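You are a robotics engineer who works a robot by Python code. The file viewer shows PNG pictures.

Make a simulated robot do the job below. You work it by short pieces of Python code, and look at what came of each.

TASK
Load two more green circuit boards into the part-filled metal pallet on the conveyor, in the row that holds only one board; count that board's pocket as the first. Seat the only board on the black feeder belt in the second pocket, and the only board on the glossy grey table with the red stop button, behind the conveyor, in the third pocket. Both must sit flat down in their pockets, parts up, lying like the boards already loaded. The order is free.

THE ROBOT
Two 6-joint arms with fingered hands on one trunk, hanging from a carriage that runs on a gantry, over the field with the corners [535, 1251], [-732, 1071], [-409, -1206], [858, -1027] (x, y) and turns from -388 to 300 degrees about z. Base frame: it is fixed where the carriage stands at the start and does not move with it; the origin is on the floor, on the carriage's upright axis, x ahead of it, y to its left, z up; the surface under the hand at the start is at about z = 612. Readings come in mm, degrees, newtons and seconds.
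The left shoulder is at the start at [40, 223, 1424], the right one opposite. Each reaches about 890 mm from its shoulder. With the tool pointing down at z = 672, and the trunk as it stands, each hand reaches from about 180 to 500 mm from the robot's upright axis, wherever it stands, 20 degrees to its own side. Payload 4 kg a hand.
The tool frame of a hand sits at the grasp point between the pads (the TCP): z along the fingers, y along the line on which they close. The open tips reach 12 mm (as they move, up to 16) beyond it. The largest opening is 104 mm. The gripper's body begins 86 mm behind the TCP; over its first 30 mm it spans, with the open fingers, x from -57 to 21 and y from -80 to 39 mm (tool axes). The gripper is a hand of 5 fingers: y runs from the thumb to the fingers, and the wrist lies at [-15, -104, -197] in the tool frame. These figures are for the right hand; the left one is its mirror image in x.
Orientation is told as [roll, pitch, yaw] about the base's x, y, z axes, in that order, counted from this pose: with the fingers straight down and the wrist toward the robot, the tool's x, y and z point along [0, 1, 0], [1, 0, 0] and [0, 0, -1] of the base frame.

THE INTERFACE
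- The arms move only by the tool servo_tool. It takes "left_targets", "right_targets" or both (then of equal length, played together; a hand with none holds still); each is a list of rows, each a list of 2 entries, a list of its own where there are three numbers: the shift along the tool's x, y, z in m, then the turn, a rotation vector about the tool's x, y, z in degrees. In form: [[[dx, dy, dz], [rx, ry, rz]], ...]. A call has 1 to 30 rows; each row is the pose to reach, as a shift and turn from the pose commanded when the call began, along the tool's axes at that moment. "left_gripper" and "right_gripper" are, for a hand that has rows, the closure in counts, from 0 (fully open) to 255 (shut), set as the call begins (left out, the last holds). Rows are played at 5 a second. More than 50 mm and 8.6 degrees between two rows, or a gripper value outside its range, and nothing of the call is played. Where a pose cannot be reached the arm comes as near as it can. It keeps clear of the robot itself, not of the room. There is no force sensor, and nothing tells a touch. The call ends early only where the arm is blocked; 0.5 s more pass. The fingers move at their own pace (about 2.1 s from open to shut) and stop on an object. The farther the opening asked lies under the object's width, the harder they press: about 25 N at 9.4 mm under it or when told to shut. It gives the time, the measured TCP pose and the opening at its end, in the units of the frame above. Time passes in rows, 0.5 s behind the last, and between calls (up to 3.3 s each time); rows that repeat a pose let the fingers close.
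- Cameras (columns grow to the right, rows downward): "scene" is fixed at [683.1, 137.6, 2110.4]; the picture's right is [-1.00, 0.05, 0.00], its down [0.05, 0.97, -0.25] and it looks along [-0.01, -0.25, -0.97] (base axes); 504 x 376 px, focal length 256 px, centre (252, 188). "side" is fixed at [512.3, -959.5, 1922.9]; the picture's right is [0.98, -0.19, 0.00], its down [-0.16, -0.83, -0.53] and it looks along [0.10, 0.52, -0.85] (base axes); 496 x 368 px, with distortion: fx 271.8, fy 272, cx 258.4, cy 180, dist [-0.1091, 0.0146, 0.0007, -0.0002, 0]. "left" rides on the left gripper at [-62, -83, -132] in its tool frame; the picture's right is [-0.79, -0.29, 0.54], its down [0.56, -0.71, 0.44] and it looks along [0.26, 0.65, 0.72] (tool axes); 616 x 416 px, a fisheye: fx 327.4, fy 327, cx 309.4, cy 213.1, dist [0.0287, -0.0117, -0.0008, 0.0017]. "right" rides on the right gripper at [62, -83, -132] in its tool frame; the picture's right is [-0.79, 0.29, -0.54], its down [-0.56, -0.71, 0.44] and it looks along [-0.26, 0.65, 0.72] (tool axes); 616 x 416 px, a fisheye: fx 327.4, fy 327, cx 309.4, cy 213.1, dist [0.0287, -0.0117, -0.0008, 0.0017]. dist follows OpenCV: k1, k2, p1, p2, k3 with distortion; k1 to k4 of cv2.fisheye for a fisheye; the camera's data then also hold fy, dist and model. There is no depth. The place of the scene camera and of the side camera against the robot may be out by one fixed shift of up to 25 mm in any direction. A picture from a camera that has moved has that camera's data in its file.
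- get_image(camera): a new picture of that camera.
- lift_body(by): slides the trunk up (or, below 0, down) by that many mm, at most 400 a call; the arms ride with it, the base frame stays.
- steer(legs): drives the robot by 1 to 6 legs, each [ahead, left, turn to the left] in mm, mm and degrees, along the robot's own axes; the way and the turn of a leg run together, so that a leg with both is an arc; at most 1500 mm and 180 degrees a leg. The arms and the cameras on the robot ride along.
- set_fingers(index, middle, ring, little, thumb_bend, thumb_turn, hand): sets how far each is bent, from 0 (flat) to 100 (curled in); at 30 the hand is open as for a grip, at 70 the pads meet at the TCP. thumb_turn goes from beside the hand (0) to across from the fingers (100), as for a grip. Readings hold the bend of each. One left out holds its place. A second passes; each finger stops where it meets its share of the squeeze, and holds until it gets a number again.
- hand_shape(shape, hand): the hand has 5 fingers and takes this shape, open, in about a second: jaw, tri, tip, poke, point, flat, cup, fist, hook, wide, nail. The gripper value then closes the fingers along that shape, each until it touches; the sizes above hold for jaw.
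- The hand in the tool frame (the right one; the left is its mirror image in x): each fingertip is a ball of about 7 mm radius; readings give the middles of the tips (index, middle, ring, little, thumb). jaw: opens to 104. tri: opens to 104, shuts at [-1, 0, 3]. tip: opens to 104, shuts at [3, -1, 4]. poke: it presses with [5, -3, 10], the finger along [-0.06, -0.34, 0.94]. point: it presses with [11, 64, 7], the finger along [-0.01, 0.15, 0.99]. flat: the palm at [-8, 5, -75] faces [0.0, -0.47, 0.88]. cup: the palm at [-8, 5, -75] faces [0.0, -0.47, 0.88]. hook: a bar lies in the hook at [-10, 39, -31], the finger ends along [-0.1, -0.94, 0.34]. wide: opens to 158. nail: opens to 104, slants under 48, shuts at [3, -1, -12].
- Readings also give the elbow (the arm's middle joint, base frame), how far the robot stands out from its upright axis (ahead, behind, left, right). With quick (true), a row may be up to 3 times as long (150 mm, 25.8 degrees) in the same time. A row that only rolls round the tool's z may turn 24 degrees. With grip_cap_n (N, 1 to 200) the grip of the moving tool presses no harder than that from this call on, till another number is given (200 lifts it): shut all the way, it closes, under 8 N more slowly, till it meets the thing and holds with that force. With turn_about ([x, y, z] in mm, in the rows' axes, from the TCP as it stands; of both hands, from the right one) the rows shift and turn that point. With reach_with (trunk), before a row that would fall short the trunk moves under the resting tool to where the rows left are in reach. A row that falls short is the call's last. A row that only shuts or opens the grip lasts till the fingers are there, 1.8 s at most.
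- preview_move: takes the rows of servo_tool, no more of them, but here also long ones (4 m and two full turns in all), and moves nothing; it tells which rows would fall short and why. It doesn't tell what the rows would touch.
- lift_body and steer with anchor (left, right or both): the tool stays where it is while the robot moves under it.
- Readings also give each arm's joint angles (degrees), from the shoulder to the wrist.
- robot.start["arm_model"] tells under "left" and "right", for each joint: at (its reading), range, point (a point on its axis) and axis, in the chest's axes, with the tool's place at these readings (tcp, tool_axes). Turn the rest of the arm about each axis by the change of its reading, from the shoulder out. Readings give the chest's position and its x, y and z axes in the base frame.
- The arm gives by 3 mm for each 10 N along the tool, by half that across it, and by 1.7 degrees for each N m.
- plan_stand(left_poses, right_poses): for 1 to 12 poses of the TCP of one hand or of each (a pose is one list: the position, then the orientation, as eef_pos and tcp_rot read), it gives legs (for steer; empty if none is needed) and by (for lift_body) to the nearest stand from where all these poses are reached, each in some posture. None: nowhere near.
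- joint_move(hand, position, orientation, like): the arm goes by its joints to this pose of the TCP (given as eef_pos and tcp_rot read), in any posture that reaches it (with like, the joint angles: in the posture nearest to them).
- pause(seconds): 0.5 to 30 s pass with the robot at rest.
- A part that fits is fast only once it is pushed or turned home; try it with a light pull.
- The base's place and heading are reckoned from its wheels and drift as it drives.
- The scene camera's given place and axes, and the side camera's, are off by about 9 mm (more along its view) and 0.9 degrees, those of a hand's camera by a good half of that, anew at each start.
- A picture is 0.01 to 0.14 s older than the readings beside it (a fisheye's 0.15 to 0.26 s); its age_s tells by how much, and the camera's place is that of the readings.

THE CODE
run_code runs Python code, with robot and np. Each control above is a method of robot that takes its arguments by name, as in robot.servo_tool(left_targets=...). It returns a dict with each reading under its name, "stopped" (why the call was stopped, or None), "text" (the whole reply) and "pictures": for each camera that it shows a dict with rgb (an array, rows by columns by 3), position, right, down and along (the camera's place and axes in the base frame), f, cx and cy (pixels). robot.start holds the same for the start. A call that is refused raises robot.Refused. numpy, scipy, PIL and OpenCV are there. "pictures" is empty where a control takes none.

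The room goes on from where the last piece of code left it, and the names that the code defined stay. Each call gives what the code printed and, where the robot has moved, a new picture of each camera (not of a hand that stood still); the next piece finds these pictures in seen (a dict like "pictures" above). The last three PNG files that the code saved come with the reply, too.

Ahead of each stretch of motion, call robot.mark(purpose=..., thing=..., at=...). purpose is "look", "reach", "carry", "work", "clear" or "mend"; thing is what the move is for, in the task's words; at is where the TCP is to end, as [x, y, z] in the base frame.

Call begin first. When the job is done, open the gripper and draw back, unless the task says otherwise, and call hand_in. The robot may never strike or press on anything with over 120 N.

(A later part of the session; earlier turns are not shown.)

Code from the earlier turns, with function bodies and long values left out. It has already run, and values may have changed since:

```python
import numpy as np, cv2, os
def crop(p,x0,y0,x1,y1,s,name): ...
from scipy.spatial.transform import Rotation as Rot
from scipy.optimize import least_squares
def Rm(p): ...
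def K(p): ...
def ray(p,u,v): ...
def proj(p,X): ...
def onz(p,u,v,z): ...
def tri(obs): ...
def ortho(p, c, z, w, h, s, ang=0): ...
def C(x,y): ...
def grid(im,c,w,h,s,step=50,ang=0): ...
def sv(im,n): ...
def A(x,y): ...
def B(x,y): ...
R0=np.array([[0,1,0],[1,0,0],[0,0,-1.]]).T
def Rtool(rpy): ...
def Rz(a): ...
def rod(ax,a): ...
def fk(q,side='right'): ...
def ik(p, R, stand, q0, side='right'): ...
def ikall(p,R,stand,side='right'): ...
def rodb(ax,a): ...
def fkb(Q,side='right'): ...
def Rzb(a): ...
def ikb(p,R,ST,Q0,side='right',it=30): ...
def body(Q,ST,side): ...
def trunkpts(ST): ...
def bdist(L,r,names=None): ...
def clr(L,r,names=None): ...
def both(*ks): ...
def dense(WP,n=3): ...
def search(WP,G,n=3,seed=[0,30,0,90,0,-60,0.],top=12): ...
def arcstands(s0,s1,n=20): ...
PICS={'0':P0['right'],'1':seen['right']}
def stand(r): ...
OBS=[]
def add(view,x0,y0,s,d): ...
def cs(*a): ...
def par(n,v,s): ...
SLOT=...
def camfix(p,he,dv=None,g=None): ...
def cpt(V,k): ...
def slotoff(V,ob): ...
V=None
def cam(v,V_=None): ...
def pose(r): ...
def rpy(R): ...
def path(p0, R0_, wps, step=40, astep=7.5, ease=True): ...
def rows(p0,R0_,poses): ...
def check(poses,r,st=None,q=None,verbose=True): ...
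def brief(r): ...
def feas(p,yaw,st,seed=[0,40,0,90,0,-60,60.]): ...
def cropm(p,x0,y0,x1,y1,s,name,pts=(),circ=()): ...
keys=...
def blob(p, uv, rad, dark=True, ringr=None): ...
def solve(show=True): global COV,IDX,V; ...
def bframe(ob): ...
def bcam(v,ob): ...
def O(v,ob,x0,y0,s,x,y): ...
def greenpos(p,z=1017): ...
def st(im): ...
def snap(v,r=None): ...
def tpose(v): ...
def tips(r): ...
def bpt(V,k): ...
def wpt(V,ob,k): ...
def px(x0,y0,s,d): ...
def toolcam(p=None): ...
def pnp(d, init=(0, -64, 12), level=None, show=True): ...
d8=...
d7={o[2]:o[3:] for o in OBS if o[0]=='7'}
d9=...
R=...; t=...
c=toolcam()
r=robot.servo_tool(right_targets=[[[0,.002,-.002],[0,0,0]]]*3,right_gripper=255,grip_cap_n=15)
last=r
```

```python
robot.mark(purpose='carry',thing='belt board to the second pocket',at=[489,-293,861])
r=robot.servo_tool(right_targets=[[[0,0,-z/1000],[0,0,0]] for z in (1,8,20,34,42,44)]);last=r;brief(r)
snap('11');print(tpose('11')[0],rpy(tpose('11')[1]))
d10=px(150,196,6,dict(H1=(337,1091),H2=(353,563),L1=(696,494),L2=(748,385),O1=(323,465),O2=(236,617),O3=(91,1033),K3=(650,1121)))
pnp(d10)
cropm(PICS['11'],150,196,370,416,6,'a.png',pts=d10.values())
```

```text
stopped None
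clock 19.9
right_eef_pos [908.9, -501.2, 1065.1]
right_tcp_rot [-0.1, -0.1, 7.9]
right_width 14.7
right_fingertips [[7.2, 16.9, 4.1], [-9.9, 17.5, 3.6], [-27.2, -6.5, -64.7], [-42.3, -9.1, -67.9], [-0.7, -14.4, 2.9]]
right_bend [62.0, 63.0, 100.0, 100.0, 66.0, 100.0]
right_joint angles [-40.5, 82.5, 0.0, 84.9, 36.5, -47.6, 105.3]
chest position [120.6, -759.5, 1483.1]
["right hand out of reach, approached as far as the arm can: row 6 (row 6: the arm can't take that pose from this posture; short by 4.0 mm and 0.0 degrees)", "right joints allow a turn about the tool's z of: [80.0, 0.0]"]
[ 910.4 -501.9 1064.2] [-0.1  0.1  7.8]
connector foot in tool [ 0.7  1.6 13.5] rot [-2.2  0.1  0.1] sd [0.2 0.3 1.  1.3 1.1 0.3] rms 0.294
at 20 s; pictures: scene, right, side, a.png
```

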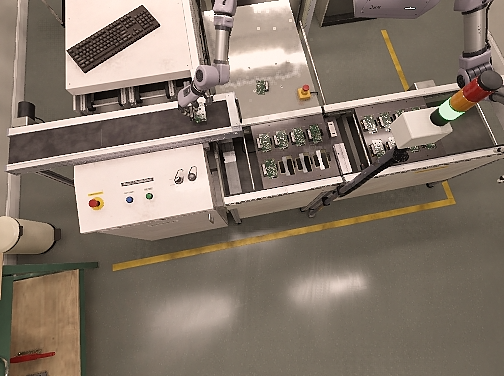

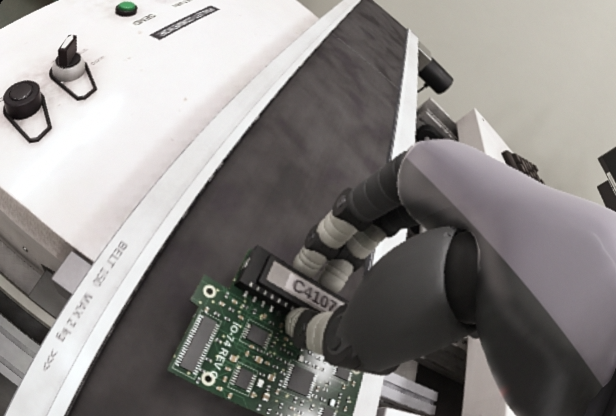

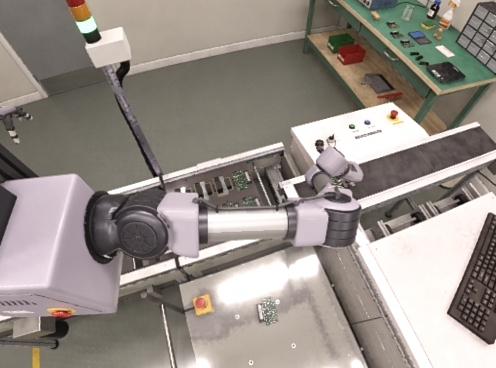

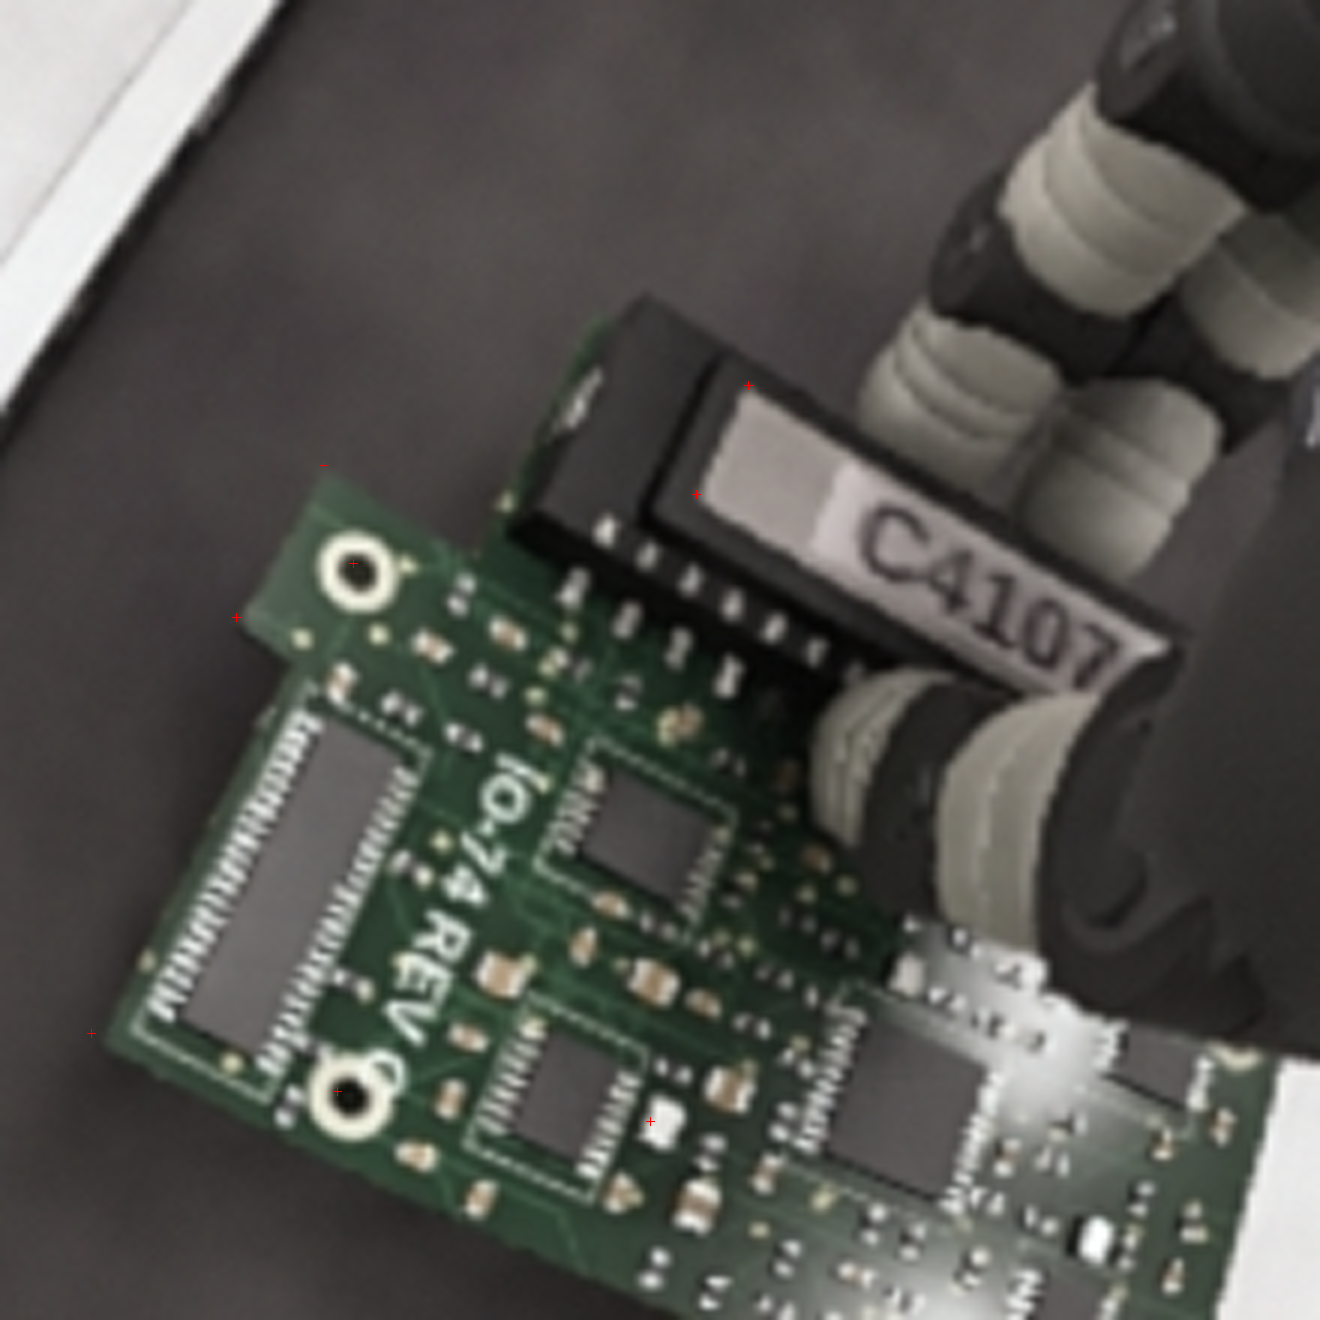

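```python
def gray(p): return cv2.cvtColor(p['rgb'],cv2.COLOR_RGB2GRAY)
def incam(R,t):
    c=toolcam();c['position']=R.T@(c['position']-t)
    for k in('right','down','along'): c[k]=R.T@c[k]
    return c
def bortho(p,R,t,z,s=5):
    c=incam(R,t);c['rgb']=p['rgb'];return ortho(c,(38,0),z,90,120,s),c
REF=(PICS['9'],)+pnp(d9,level=.1)
def hp(im): g=cv2.cvtColor(im,cv2.COLOR_RGB2GRAY).astype(np.float32);g=np.log(g+30);return g-cv2.GaussianBlur(g,(0,0),10)
PATCH=[(x,y,0) for x in (7,15,23,31) for y in (-14,-5,4,13,22,31,40)]+[(42,47,0),(42,38,0),(42,29,0),(40,20,0),(64,24,1),(64,14,1),(64,4,1),(64,-4,1)]
def track(p,R,t,level=None,it=2,ref=None,minc=.7,show=True,skip=()):
    ref=ref or REF;zz=[V['hz'][0]+.3,V['hz'][1]]
    for k in range(it):
        A_=[hp(bortho(*ref,z)[0]) for z in zz];Bc=[bortho(p,R,t,z) for z in zz];B_=[hp(b[0]) for b in Bc];c=Bc[0][1]
        Xb=[];uv=[]
        for x,y,l in PATCH:
            if l in skip: continue
            u=int(round((x-38+45)*5));v=int(round((60-y)*5));w=22;m=22 if k==0 else 8
            if any((proj(cc,[x-4,y-4,zz[l]])[0]>[610,412]).any() for cc in (c,incam(*ref[1:]))): continue
            T_=A_[l][v-w:v+w,u-w:u+w];W=B_[l][max(v-w-m,0):v+w+m,u-w-m:u+w+m]
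            cc=cv2.matchTemplate(W,T_,cv2.TM_CCOEFF_NORMED);j,i=np.unravel_index(cc.argmax(),cc.shape)
            if cc.max()<minc or min(i,j)==0 or i==cc.shape[1]-1 or j==cc.shape[0]-1: continue
            sub=lambda a,b,c_:.5*(a-c_)/(a-2*b+c_)
            dx=(i+sub(*cc[j,i-1:i+2])-m)/5;dy=-(j+sub(*cc[j-1:j+2,i])-m)/5
            Xb.append([x,y,zz[l]]);uv.append(proj(c,[x+dx,y+dy,zz[l]])[0])
        Xb=np.array(Xb);uv=np.array(uv);tc=toolcam()
        def f(x):
            R_=Rot.from_rotvec(np.radians(x[3:])).as_matrix()@R0.T;e=(proj(tc,Xb@R_.T+x[:3])-uv).ravel()/.2
            return e if level is None else np.r_[e,x[3:5]/level]
        r=least_squares(f,np.r_[t,Rot.from_matrix(R@R0).as_rotvec(degrees=True)],loss='soft_l1');x=r.x
        R=Rot.from_rotvec(np.radians(x[3:])).as_matrix()@R0.T;t=x[:3]
    if show:
        with np.printoptions(precision=2): print('n',len(Xb),'foot in tool',R@[63.9,3,V['hz'][0]]+t,'rot',x[3:],'sd',np.sqrt(np.diag(np.linalg.inv(r.jac.T@r.jac))),'rms',(np.sqrt((r.fun[:2*len(Xb)]**2).mean())*.2).round(2))
    return R,t
print(Rot.from_matrix(REF[1]@R0).as_rotvec(degrees=True))
H10=track(PICS['10'],*REF[1:]);H11=track(PICS['11'],*H10)
def target(slot,H,dz=0,off=(0,0,0)):
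    Rp=Rz(V['pal'][3]);tp=Rp@(slotoff(V,slot)+off)+V['pal'][:3]+[0,0,dz]
    Rt=Rp@H[0].T;return tp-Rt@H[1],Rt
pt,Rt=target('P2',H11);print(pt,rpy(Rt))
p0,Rr=tpose('11')
PS=path(p0,Rr,[([872,-435,1070],8),([740,-375,1068],8),([590,-318,1010],8),(pt+[0,0,55],rpy(Rt))],step=42)
check(PS,last)
print(robot.preview_move(right_targets=rows(p0,Rr,PS))['text'])
```

```text
connector foot in tool [ 0.2  2.9 13.9] rot [-0.   0.   0.7] sd [0.1 0.2 0.4 0.1 0.1 0.2] rms 0.33949999999999997
[-0.   0.   0.7]
n 29 foot in tool [ 0.57  1.25 14.46] rot [0.12 0.17 0.6 ] sd [0.07 0.05 0.23 0.26 0.26 0.08] rms 0.54
n 29 foot in tool [ 0.01  1.8  14.31] rot [-0.9  -0.74 -0.24] sd [0.07 0.06 0.24 0.27 0.27 0.09] rms 0.09
[ 487.1 -293.5  861.9] [0.7 0.9 8.1]
[ 902. -480. 1066.] [-0.  0.  8.] [-21.  69.  83.  31. -60.  89.] err 0.0 arm 149 hand 37
[ 882. -447. 1070.] [-0.  0.  8.] [ -9.  60.  82.  24. -68.  82.] err 0.0 arm 152 hand 40
[ 853. -421. 1070.] [0. 0. 8.] [ -3.  54.  84.  18. -75.  79.] err 0.0 arm 152 hand 40
[ 818. -404. 1070.] [0. 0. 8.] [ -0.  49.  88.  13. -80.  79.] err 0.0 arm 149 hand 40
[ 782. -391. 1069.] [0. 0. 8.] [  2.  44.  91.   8. -85.  79.] err 0.0 arm 143 hand 42
[ 745. -377. 1068.] [0. 0. 8.] [  4.  38.  94.   2. -89.  77.] err 0.0 arm 142 hand 47
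[ 709. -362. 1064.] [0. 0. 8.] [  7.  31.  94.  -5. -92.  75.] err 0.0 arm 149 hand 53
[ 675. -348. 1053.] [0. 0. 8.] [  9.  24.  93. -12. -93.  74.] err 0.0 arm 165 hand 56
[ 641. -335. 1038.] [0. 0. 8.] [ 10.  17.  91. -19. -92.  73.] err 0.0 arm 174 hand 61
[ 608. -324. 1020.] [0. 0. 8.] [ 11.  11.  88. -24. -90.  74.] err 0.0 arm 184 hand 75
[ 576. -314. 1001.] [0. 0. 8.] [ 12.   6.  85. -30. -88.  75.] err 0.0 arm 192 hand 95
[ 546. -306.  978.] [0. 0. 8.] [ 12.   2.  81. -34. -84.  78.] err 0.0 arm 185 hand 119
[ 518. -299.  952.] [0. 0. 8.] [ 13.  -2.  75. -38. -81.  81.] err 0.0 arm 169 hand 129
[ 497. -295.  929.] [1. 1. 8.] [ 13.  -4.  70. -40. -77.  85.] err 0.0 arm 151 hand 108
[ 487. -294.  917.] [1. 1. 8.] [ 13.  -5.  68. -41. -76.  87.] err 0.0 arm 143 hand 98
every row is in reach
right fingertips at the last pose, as now bent (base frame): [[500.0, -286.0, 914.0], [503.0, -302.0, 914.0], [484.0, -323.0, 982.0], [483.0, -339.0, 986.0], [471.0, -298.0, 915.0]]
at 20 s; pictures: scene, side
```

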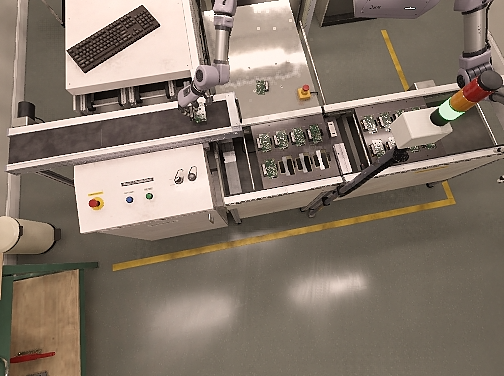

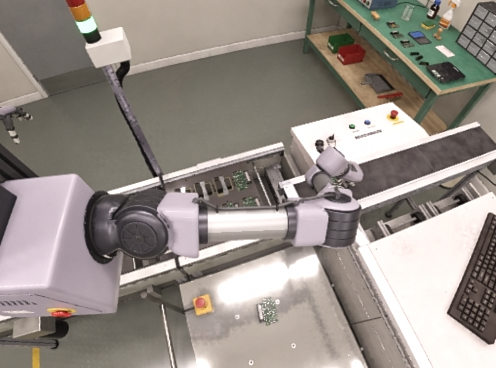

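```python
def soft(PS,e=1.5):
    # add a short final step so that the hand has settled when the picture is taken
    (a,Ra),(b,Rb_)=PS[-2],PS[-1];d=np.linalg.norm(b-a)
    return PS[:-1]+[(b+(a-b)*min(e/d,.3),Rb_),PS[-1]]
r=robot.servo_tool(right_targets=rows(p0,Rr,soft(PS)));last=r;brief(r)
snap('12');print(tpose('12')[0],rpy(tpose('12')[1]))
H12=track(PICS['12'],*H11)
c=camfix(PICS['12'],V['he']);pr=proj(c,[wpt(V,*k) for k in keys])
cropm(PICS['12'],60,116,380,416,4,'a.png',pts=pr)
```

```text
stopped None
clock 23.5
right_eef_pos [486.9, -295.1, 917.3]
right_tcp_rot [0.6, 1.2, 8.1]
right_width 14.6
right_fingertips [[7.2, 16.9, 4.1], [-9.9, 17.5, 3.6], [-26.3, -3.6, -65.7], [-43.1, -7.9, -70.7], [0.2, -12.3, 2.7]]
right_bend [62.0, 63.0, 100.0, 100.0, 66.0, 100.0]
right_joint angles [13.1, -5.1, 0.0, 68.0, -41.2, -75.9, 86.5]
chest position [120.7, -759.4, 1483.6]
["right joints allow a turn about the tool's z of: [80.0, -190.0]"]
[ 486.2 -294.8  917.3] [0.7 1.2 8.1]
n 29 foot in tool [ 0.07  1.94 14.64] rot [-0.01 -0.33  0.71] sd [0.07 0.06 0.23 0.25 0.28 0.09] rms 0.1
at 23 s; pictures: scene, right, side, a.png
```

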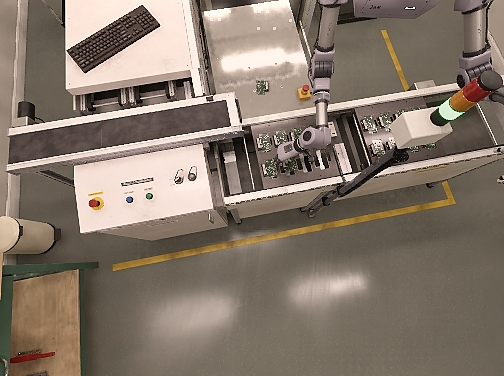

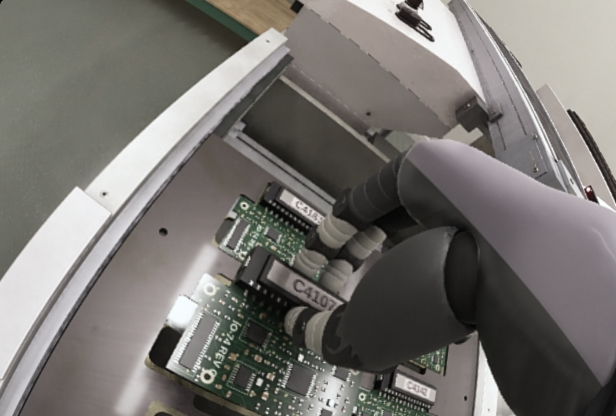

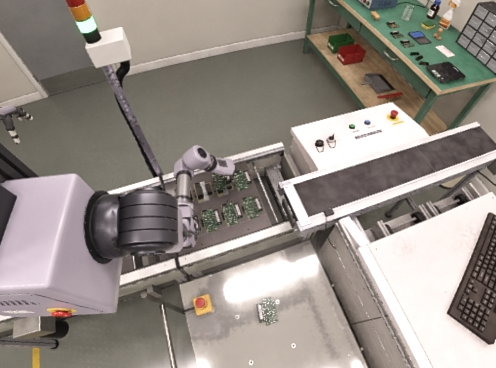

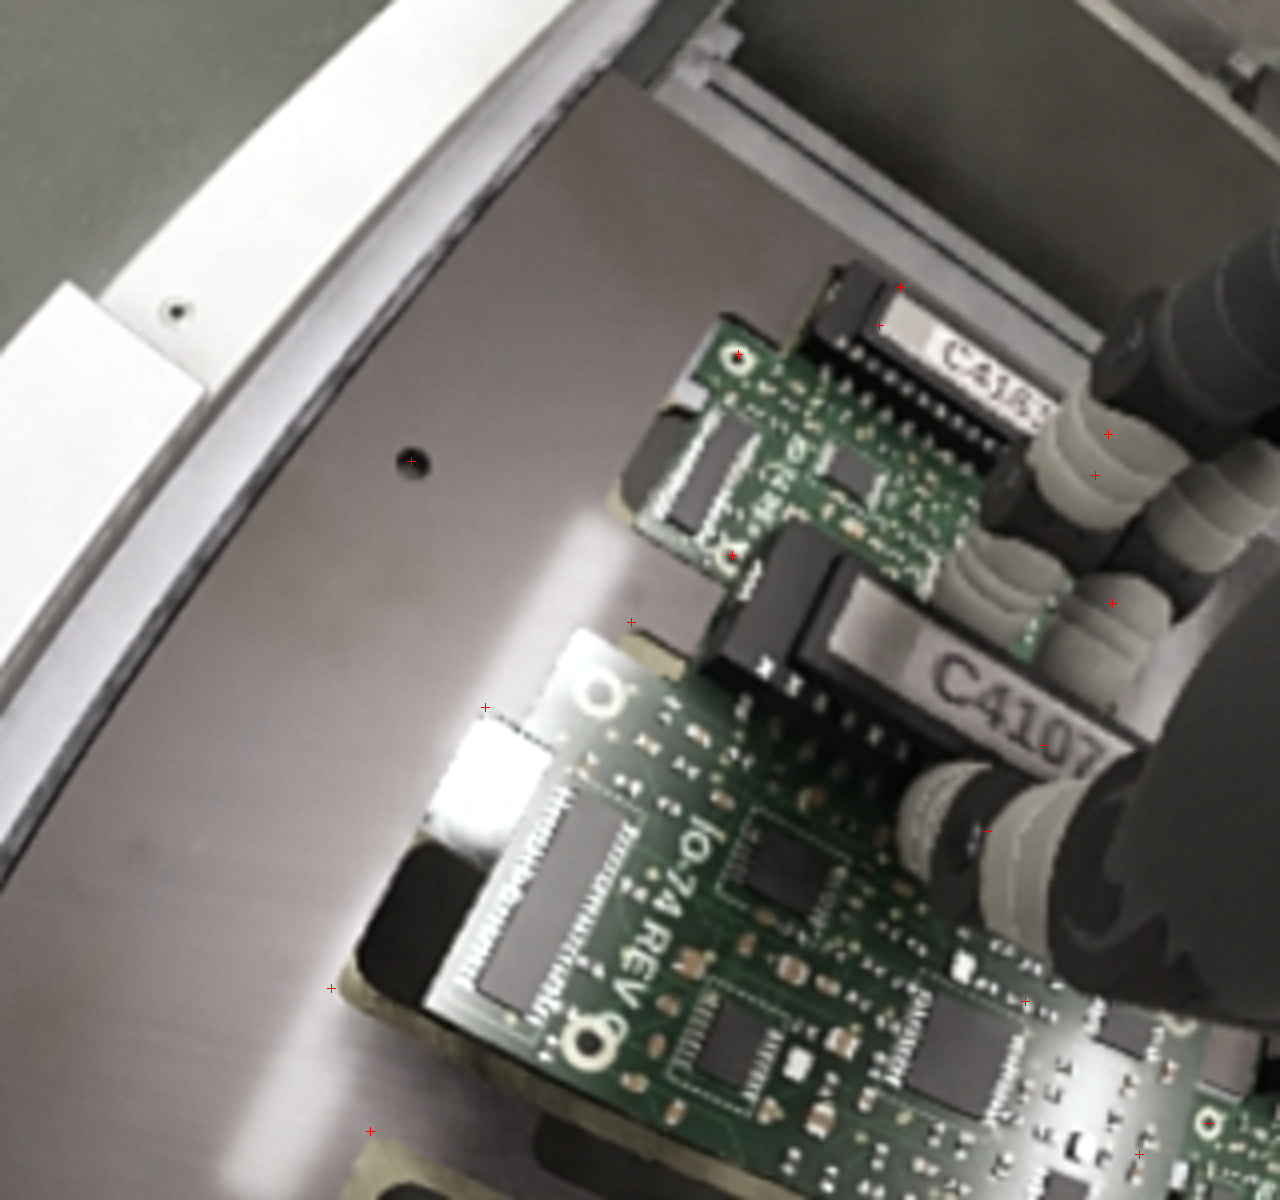

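```python
cropm(PICS['12'],350,330,490,416,10,'a.png',pts=pr)
cropm(PICS['12'],130,260,250,416,9,'b.png')
cropm(PICS['12'],200,170,330,270,10,'c.png')
```

```text
at 23 s; pictures: a.png, b.png, c.png
```

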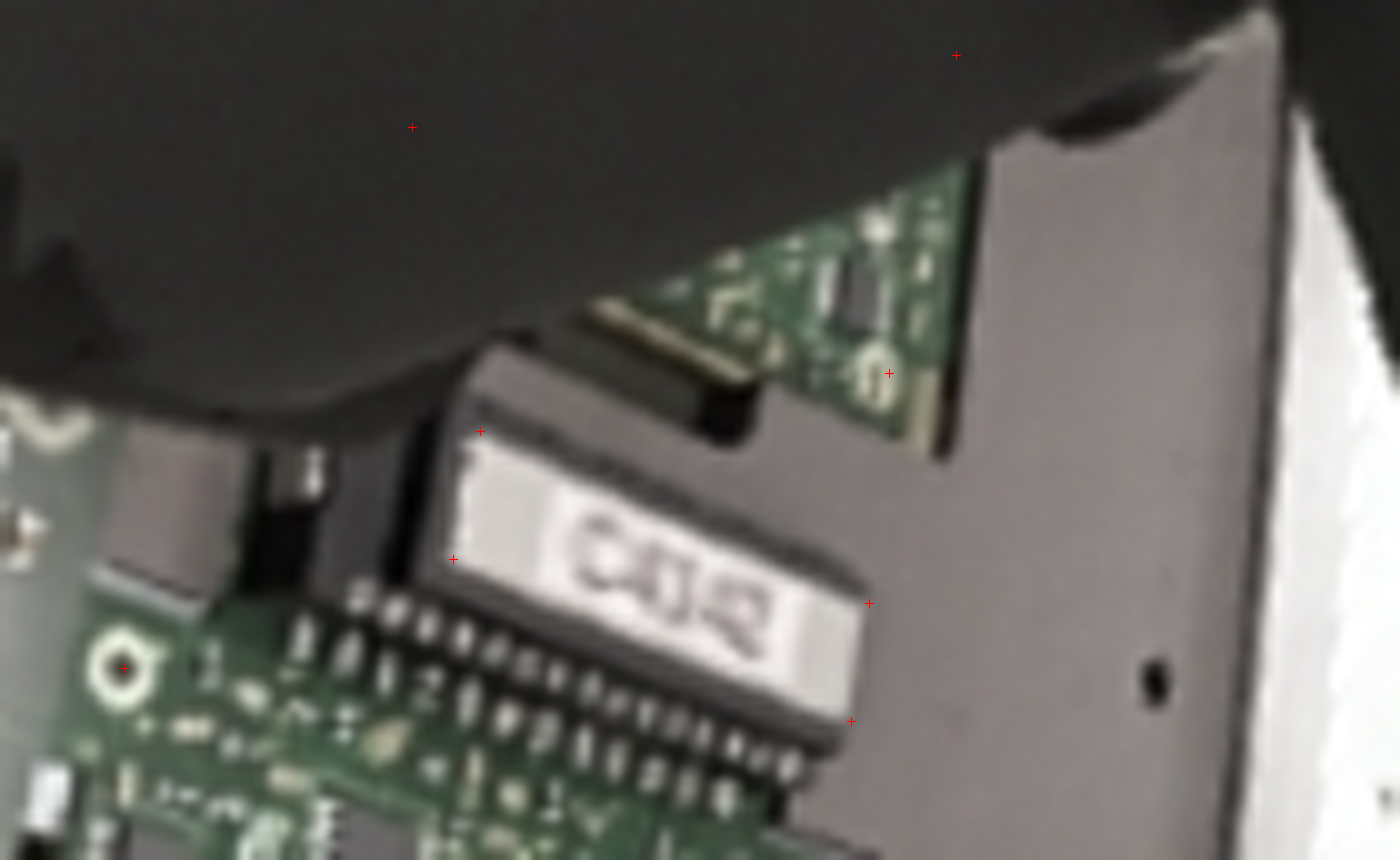

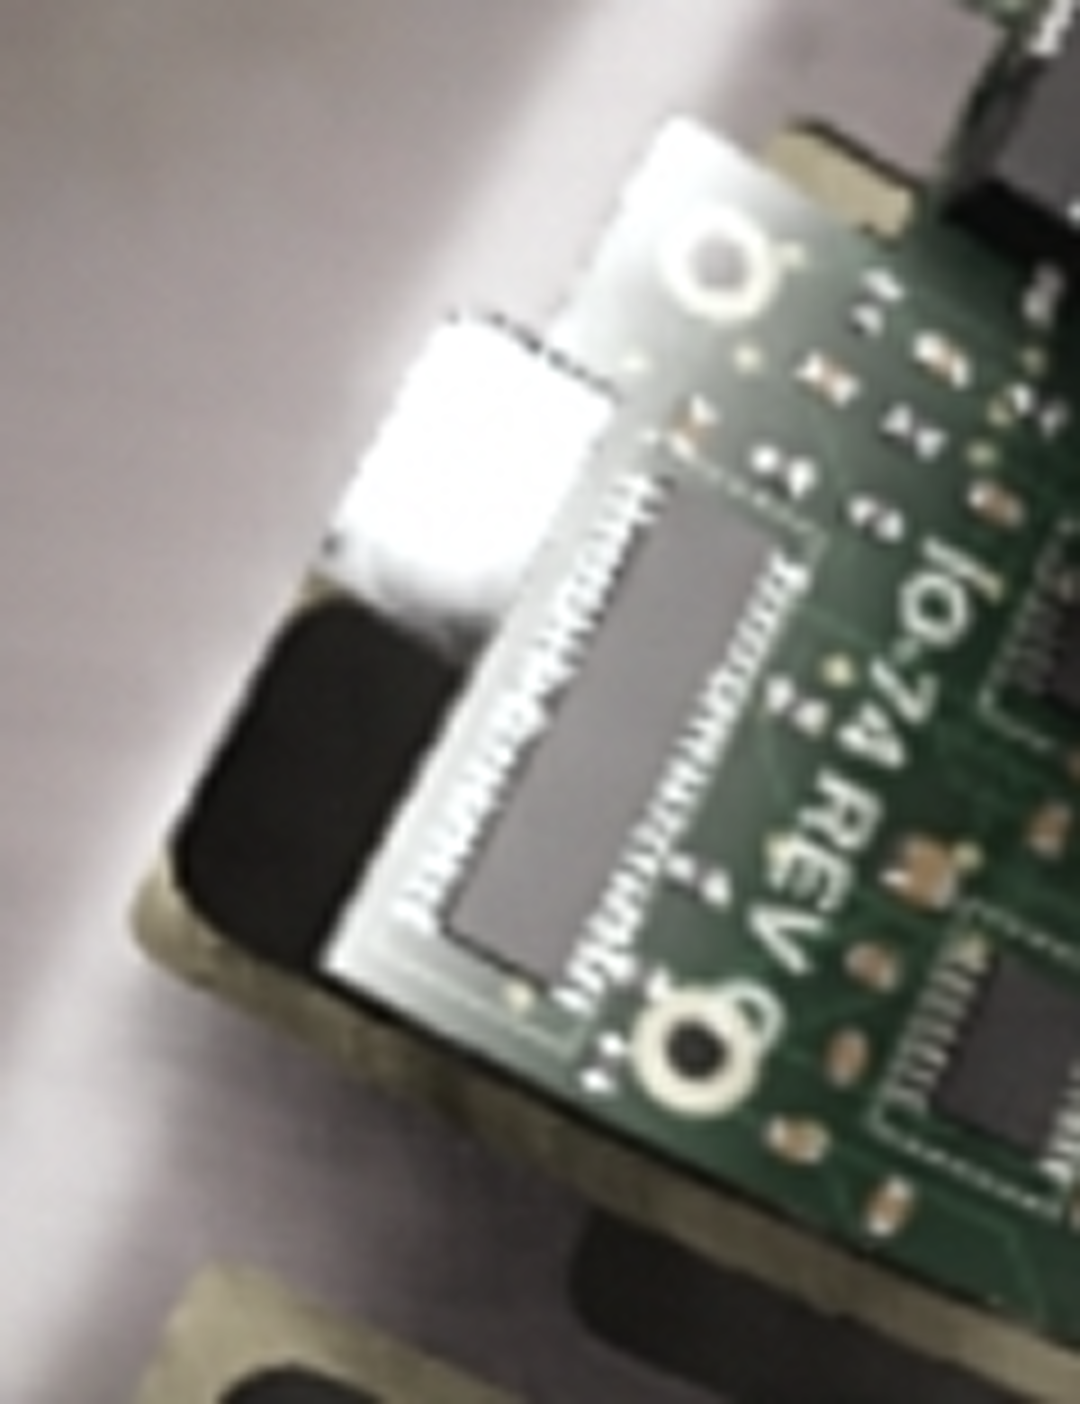

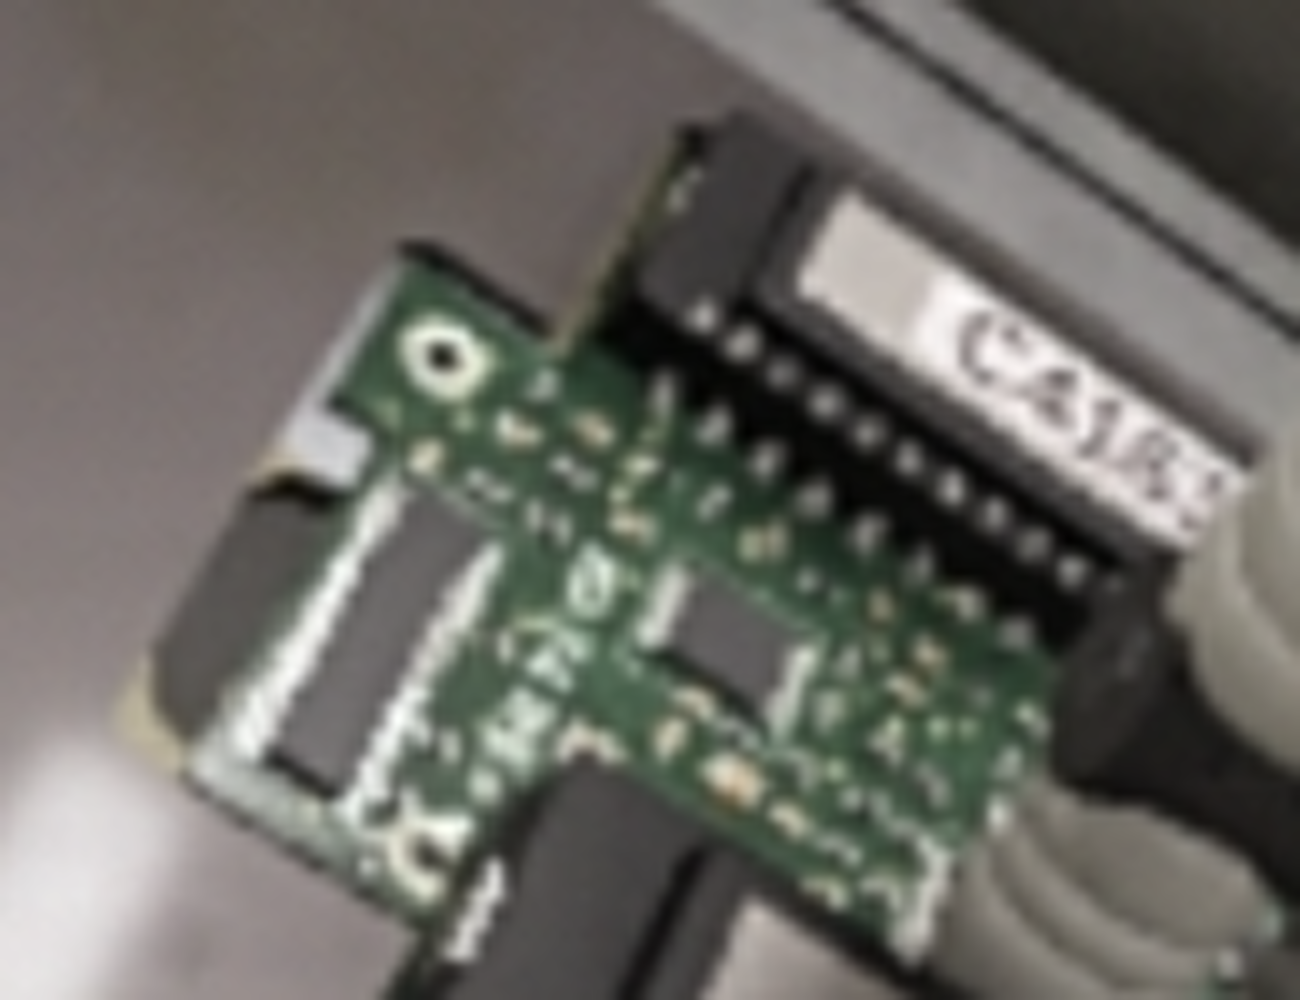

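```python
OBS[:]=[o for o in OBS if o[:3]!=('7','X2','L4')]
par('v4',[0]*6,[4,4,1,.15,.15,.15]);par('v7',[0]*6,[4,4,1,.15,.15,.15]);par('v9',[0]*6,[.5,.5,.5,.15,.15,.15]);par('v12',[0]*6,[.6,.6,.6,.1,.1,.1])
for k,uv in d9.items(): OBS.append(('9','X2',k)+uv)
add('12',200,170,10,{'A1':dict(H2=(442,356),H1=(427,853),L1=(797,290),L2=(850,191)),'PA1':dict(C1=(105,727),C2=(402,236),C3=(682,118))})
add('12',130,260,9,{'P2':dict(C1=(113,937),C2=(463,292),C3=(797,108)),'P3':dict(C3=(205,1247))})
add('12',350,330,10,{'B2':dict(H2=(121,668),L1=(448,558),L2=(472,431),L3=(846,722),L4=(866,603)),'B1':dict(H3=(876,376))})
SLOT['PA1']=(1,0)
par('He',[80,-246],1e3)
for v,uv,k in (('2',(257,358),'He'),('3',(232.3,360.5),'He'),('12',(465,397.9),'He'),('12',(162.9,231.6),'Hb')):
    b=blob(PICS[v],uv,2.5);print(b);OBS.append((v,'F',k,b[0],b[1]))
solve(['he','pal','pitch','X','X2','hz','pk','g0','g1','v7','v4','v12','A1','B1','B2','B3','B4','O1','O2','O3','O4','H1','H2'])
REF=(PICS['9'],)+pnp(d9,level=.1);H12=track(PICS['12'],*H12)
def camtool(v):
    # tool pose as the fit has it
    p,R=tpose(v);dv=V['v'+v];c=PICS[v]['position'];Q=Rot.from_rotvec(np.radians(dv[3:])).as_matrix()
    return Q@(p-c)+c+dv[:3],Q@R
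pt,Rt=target('P2',H12);p0,Rr=camtool('12');print(pt,rpy(Rt),p0,rpy(Rr))
```

```text
(np.float64(256.9375), np.float64(358.3125), np.float32(-56.97655))
(np.float64(231.9375), np.float64(360.5625), np.float32(-60.80945))
(np.float64(465.0625), np.float64(397.8125), np.float32(-32.437973))
(np.float64(163.0625), np.float64(230.4375), np.float32(-40.296227))
rms 0.3 [(('1', 'B4', 'L4'), array([ 0.3, -1.4])), (('1', 'P4', 'C5'), array([ 0.3, -1.4]))]
tips [ 0.7 -0.6 -0.3  0.1  0.5 -0.6  0.3  0.3 -0.4 -0.1  0.6  0.2 -0.6 -0.1
 -0.9 -0.3]
he [-1.54 -8.25  1.    0.2   0.31 -0.21] +- [0.55 0.75 1.62 0.13 0.11 0.17]
pal [ 425.89 -305.19  848.98    8.22] +- [1.06 0.81 0.98 0.23]
pitch [  92.88   -0.07 -149.82] +- [0.38 0.51 0.76]
pk [ 53.93  50.65  76.93  39.66 -35.31] +- [0.23 0.25 0.33 0.21 0.23]
H1 [ 5.97 29.33] +- [0.48 0.46]
H2 [43.44 46.6 ] +- [0.52 0.48]
hz [-1.27 12.71] +- [0.19 0.21]
A1 [ 0.  -0.  -0.1] +- [0.4 0.4 0.2]
B1 [-0.04 -0.15  0.19] +- [0.27 0.26 0.21]
B2 [ 0.06 -0.1   0.02] +- [0.22 0.23 0.17]
B3 [-0.01  0.11 -0.03] +- [0.22 0.22 0.17]
B4 [-0.01  0.13 -0.07] +- [0.24 0.24 0.17]
g0 [-3.74 -1.94 -0.06] +- [1.18 1.33 0.11]
g1 [-0.15 -0.3   0.02] +- [0.96 1.12 0.11]
X [ 926.24 -490.78 1011.45    9.09] +- [4.16 4.11 1.14 0.34]
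v4 [ 0.   -0.    1.02 -0.02 -0.04  0.  ] +- [4.   4.   0.68 0.15 0.15 0.15]
X2 [ 848.6  -512.77    7.33] +- [1.21 1.01 0.33]
v7 [ 3.52  2.23 -0.04  0.02 -0.01 -0.07] +- [0.77 0.76 0.56 0.14 0.15 0.13]
O1 [49.27 52.42] +- [0.56 0.5 ]
O2 [34.58 52.4 ] +- [0.53 0.5 ]
O3 [ 1.   47.28] +- [0.51 0.5 ]
O4 [  0.88 -47.99] +- [0.58 0.59]
v12 [-0.1   0.07  0.51 -0.01 -0.17 -0.  ] +- [0.56 0.59 0.46 0.07 0.12 0.06]
connector foot in tool [ 0.8  2.3 13.2] rot [-0.   0.   0.7] sd [0.1 0.1 0.3 0.1 0.1 0.1] rms 0.154
n 29 foot in tool [ 0.66  1.34 13.91] rot [ 0.02 -0.33  0.75] sd [0.07 0.06 0.23 0.26 0.28 0.08] rms 0.1
[ 487.5 -294.   861.6] [ 0.3 -0.   9. ] [ 486.5 -294.7  918.1] [0.7 1.1 8.1]
at 23 s; pictures: none, as the robot has not moved
```

```python
PS=soft(path(p0,Rr,[(pt+[0,0,8],rpy(Rt))],step=22),e=1)
r=robot.servo_tool(right_targets=rows(p0,Rr,PS));last=r;brief(r)
snap('13');print(tpose('13')[0],rpy(tpose('13')[1]))
H13=track(PICS['13'],*H12)
c=camfix(PICS['13'],V['he']);pr=proj(c,[wpt(V,*k) for k in keys+[('PA1','C1'),('PA1','C2'),('PA1','C3'),('F','He')]])
cropm(PICS['13'],100,136,380,416,5,'a.png',pts=pr)
cropm(PICS['13'],350,280,520,416,7,'b.png',pts=pr)
```

```text
stopped None
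clock 24.7
right_eef_pos [485.9, -295.0, 869.4]
right_tcp_rot [0.2, -0.2, 8.9]
right_width 14.6
right_fingertips [[7.2, 16.9, 4.1], [-9.9, 17.5, 3.6], [-26.3, -3.6, -65.7], [-43.1, -7.9, -70.7], [0.2, -12.3, 2.7]]
right_bend [62.0, 63.0, 100.0, 100.0, 66.0, 100.0]
right_joint angles [15.1, -4.7, 0.0, 55.1, -44.6, -67.7, 93.8]
chest position [120.6, -759.4, 1483.6]
["right joints allow a turn about the tool's z of: [50.0, -170.0]"]
[ 486.8 -294.5  870. ] [ 0.3 -0.1  8.9]
n 28 foot in tool [ 0.65  1.34 13.92] rot [ 0.05 -0.37  0.77] sd [0.07 0.06 0.24 0.26 0.28 0.09] rms 0.09
at 25 s; pictures: scene, right, side, a.png, b.png
```

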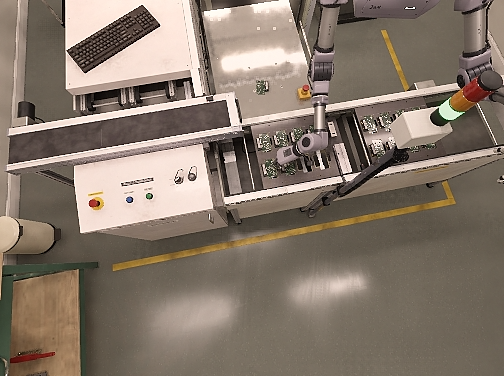

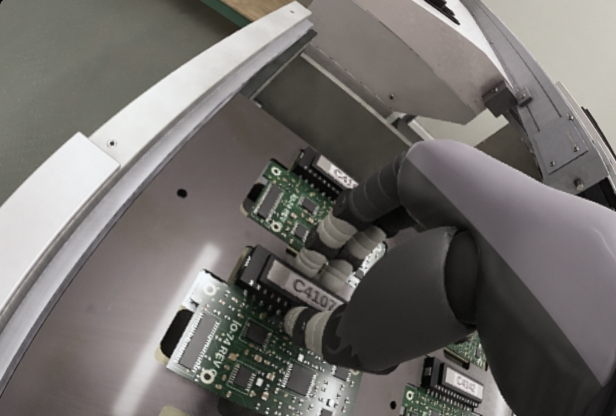

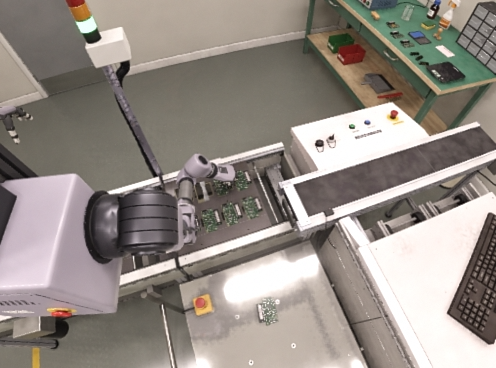

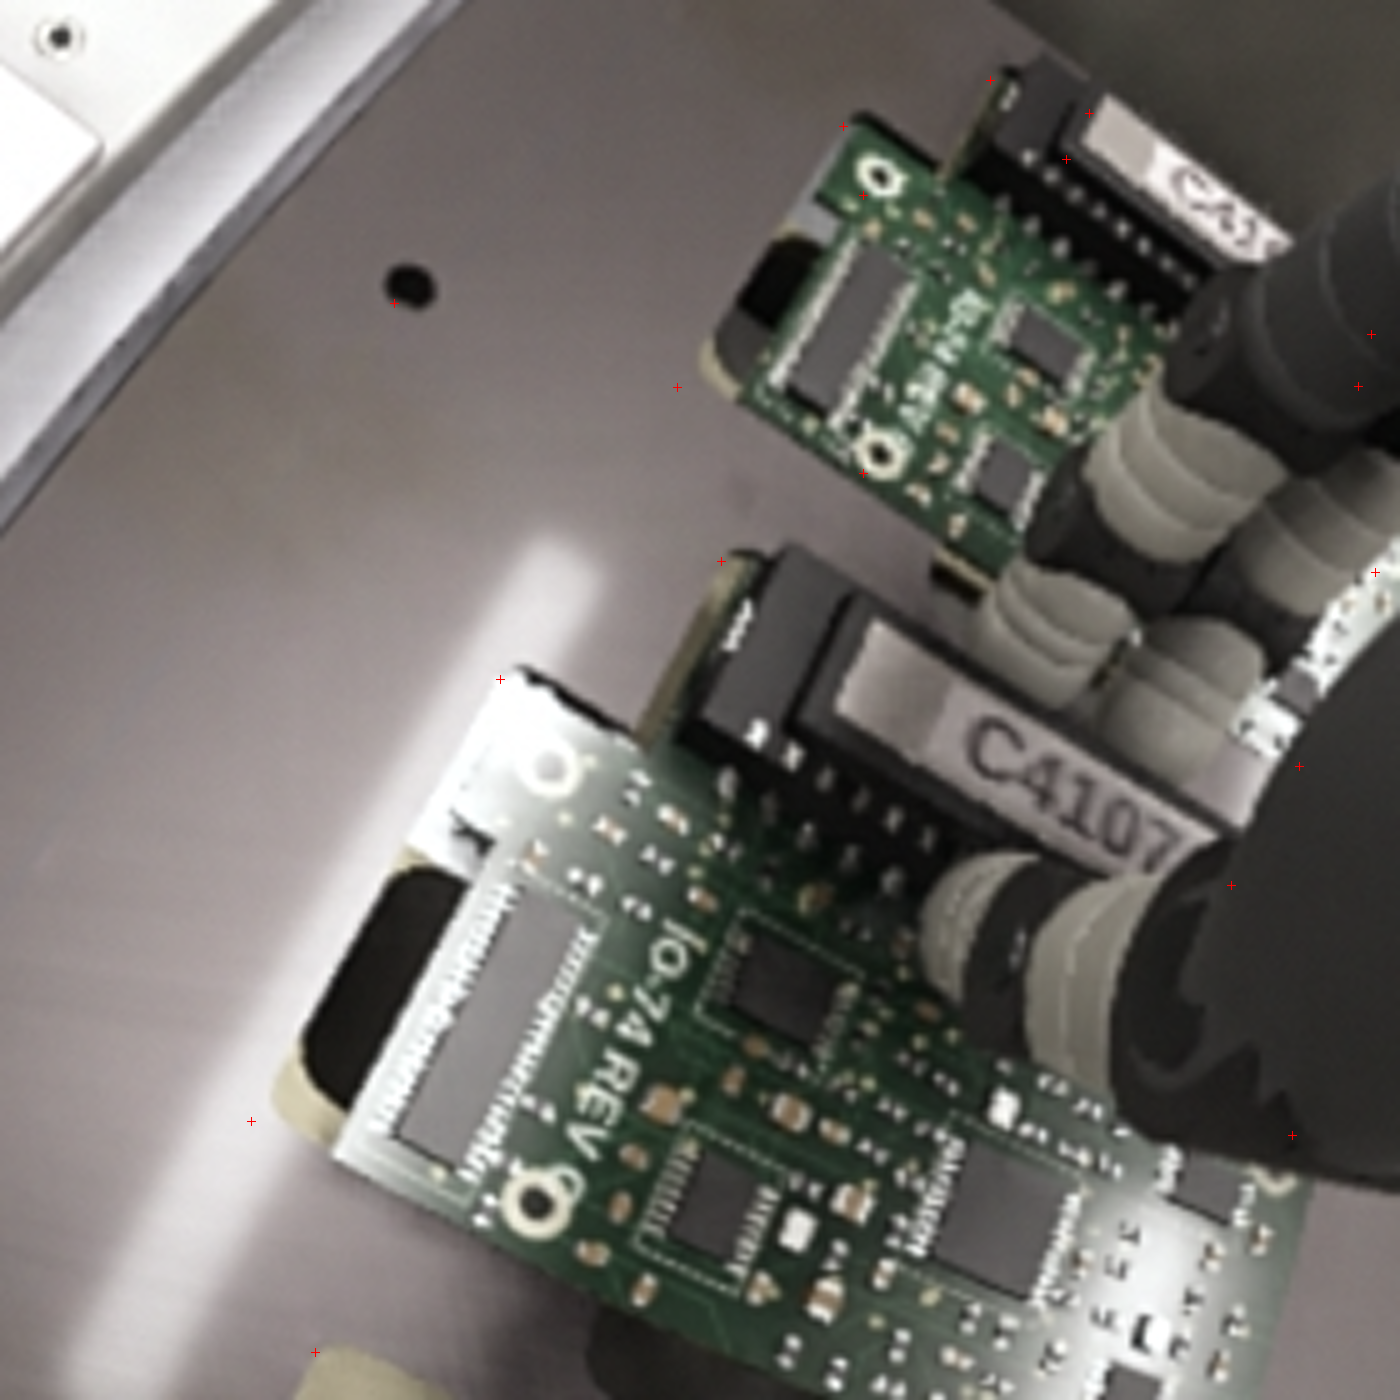

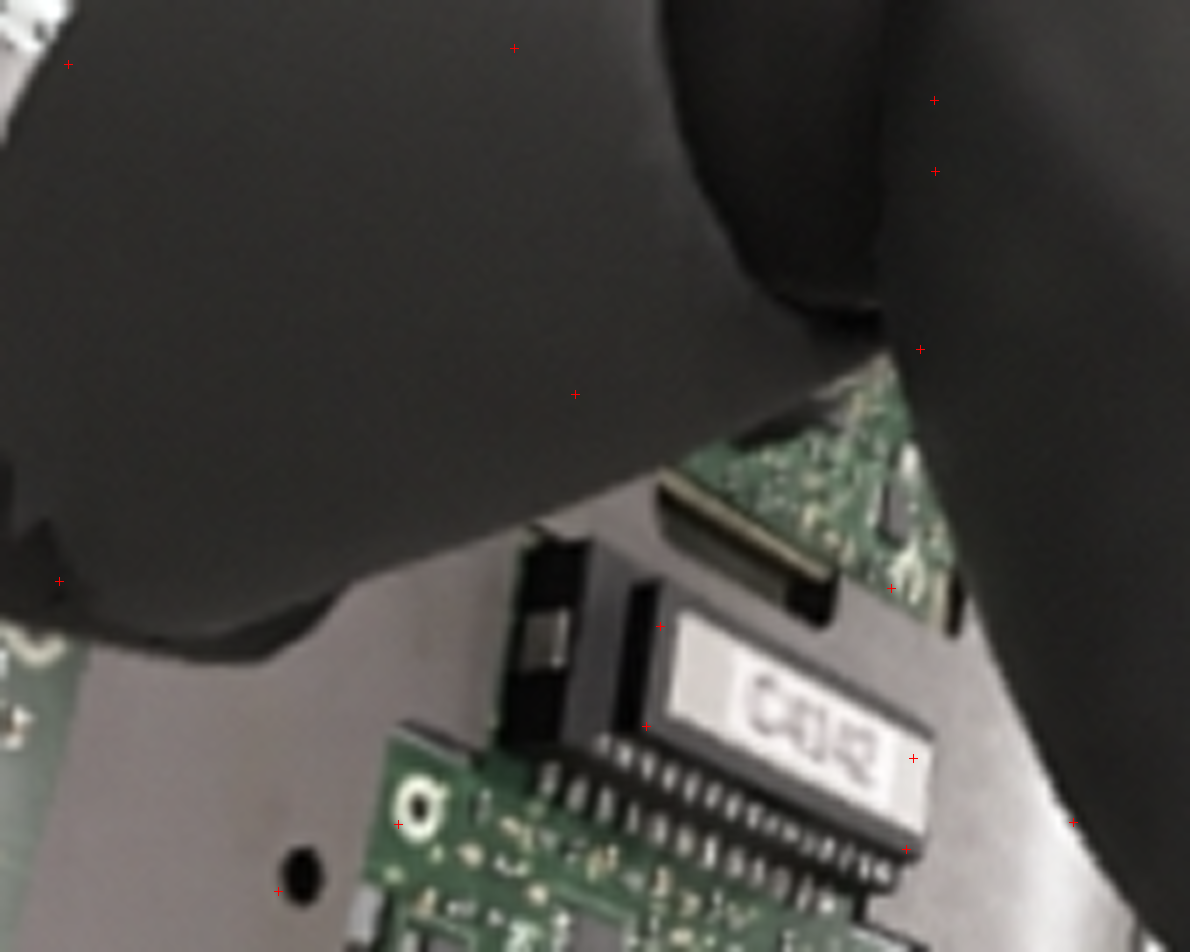

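```python
add('13',100,136,5,{'F':dict(Hb=(411,286)),'A1':dict(H2=(880,176),H1=(880,454),L1=(1081,142),L2=(1110,93)),'PA1':dict(C1=(694,372),C2=(857,109),C3=(1006,63)),'P2':dict(C1=(265,1106),C2=(518,662),C3=(738,543)),'P3':dict(C3=(327,1338))})
add('13',350,280,7,{'F':dict(Hc=(301,876)),'B2':dict(H2=(419,808),L1=(666,712),L2=(681,609),L3=(923,835),L4=(933,743))})
par('v13',[0]*6,[3,3,3,.5,.5,.5])
for v in ('2','3','12','9'): par('v'+v,[0]*6,[1.2,1.2,1.2,.2,.2,.2])
solve(['he','pal','pitch','v2','v3','v12','v13','pk'])
def inpocket(v,H,slot):
    p,R=camtool(v);Rp=Rz(V['pal'][3]);tp=Rp@slotoff(V,slot)+V['pal'][:3]
    Rb=Rp.T@R@H[0];tb=Rp.T@(R@H[1]+p-tp)
    with np.printoptions(precision=2): print('board in pocket: centre off',Rb@[35,0,0]+tb-[35,0,0],'rpy',Rot.from_matrix(Rb).as_euler('xyz',degrees=True))
    return Rb,tb
REF=(PICS['9'],)+pnp(d9,level=.1);H13=track(PICS['13'],*H13);inpocket('13',H13,'P2')
pt,Rt=target('P2',H13);p0,Rr=camtool('13');print(pt,rpy(Rt),p0,rpy(Rr))
```

```text
rms 0.29 [(('1', 'B4', 'L4'), array([ 0.4, -1.4])), (('1', 'P4', 'C5'), array([ 0.4, -1.5]))]
tips [ 0.6 -0.6 -0.3  0.1  0.4 -0.5  0.3  0.1 -0.4 -0.2  0.5  0.4 -0.6 -0.1
 -0.9 -0.3]
he [-1.49 -8.14  1.91  0.19  0.32 -0.2 ] +- [0.59 0.82 1.77 0.17 0.15 0.21]
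pal [ 426.84 -305.51  849.45    8.19] +- [1.34 1.13 1.33 0.29]
pitch [  92.59   -0.24 -149.38] +- [0.5  0.5  0.91]
pk [ 53.74  50.51  76.74  39.59 -35.18] +- [0.29 0.29 0.42 0.23 0.25]
v2 [0.66 0.35 0.88 0.04 0.05 0.  ] +- [0.89 0.88 0.55 0.1  0.1  0.11]
v3 [-0.15 -0.16 -0.05 -0.07 -0.06 -0.07] +- [0.9  0.89 0.7  0.11 0.13 0.11]
v12 [-0.49 -0.16  0.43 -0.01 -0.44 -0.01] +- [1.01 1.08 0.66 0.1  0.19 0.11]
v13 [ 0.14 -0.03 -0.79 -0.04  0.5  -0.  ] +- [1.12 1.13 0.83 0.11 0.19 0.12]
connector foot in tool [ 0.5  2.6 13.4] rot [-0.   0.   0.7] sd [0.1 0.1 0.3 0.1 0.1 0.1] rms 0.161
n 28 foot in tool [ 0.43  1.63 14.17] rot [ 0.05 -0.37  0.78] sd [0.07 0.06 0.24 0.26 0.28 0.09] rms 0.09
board in pocket: centre off [-2.48 -0.07  6.31] rpy [-0.08  0.42 -0.06]
[ 488.1 -294.2  862.3] [ 0.4 -0.1  9. ] [ 485.8 -294.6  868.4] [0.3 0.4 8.9]
at 25 s; pictures: none, as the robot has not moved
```

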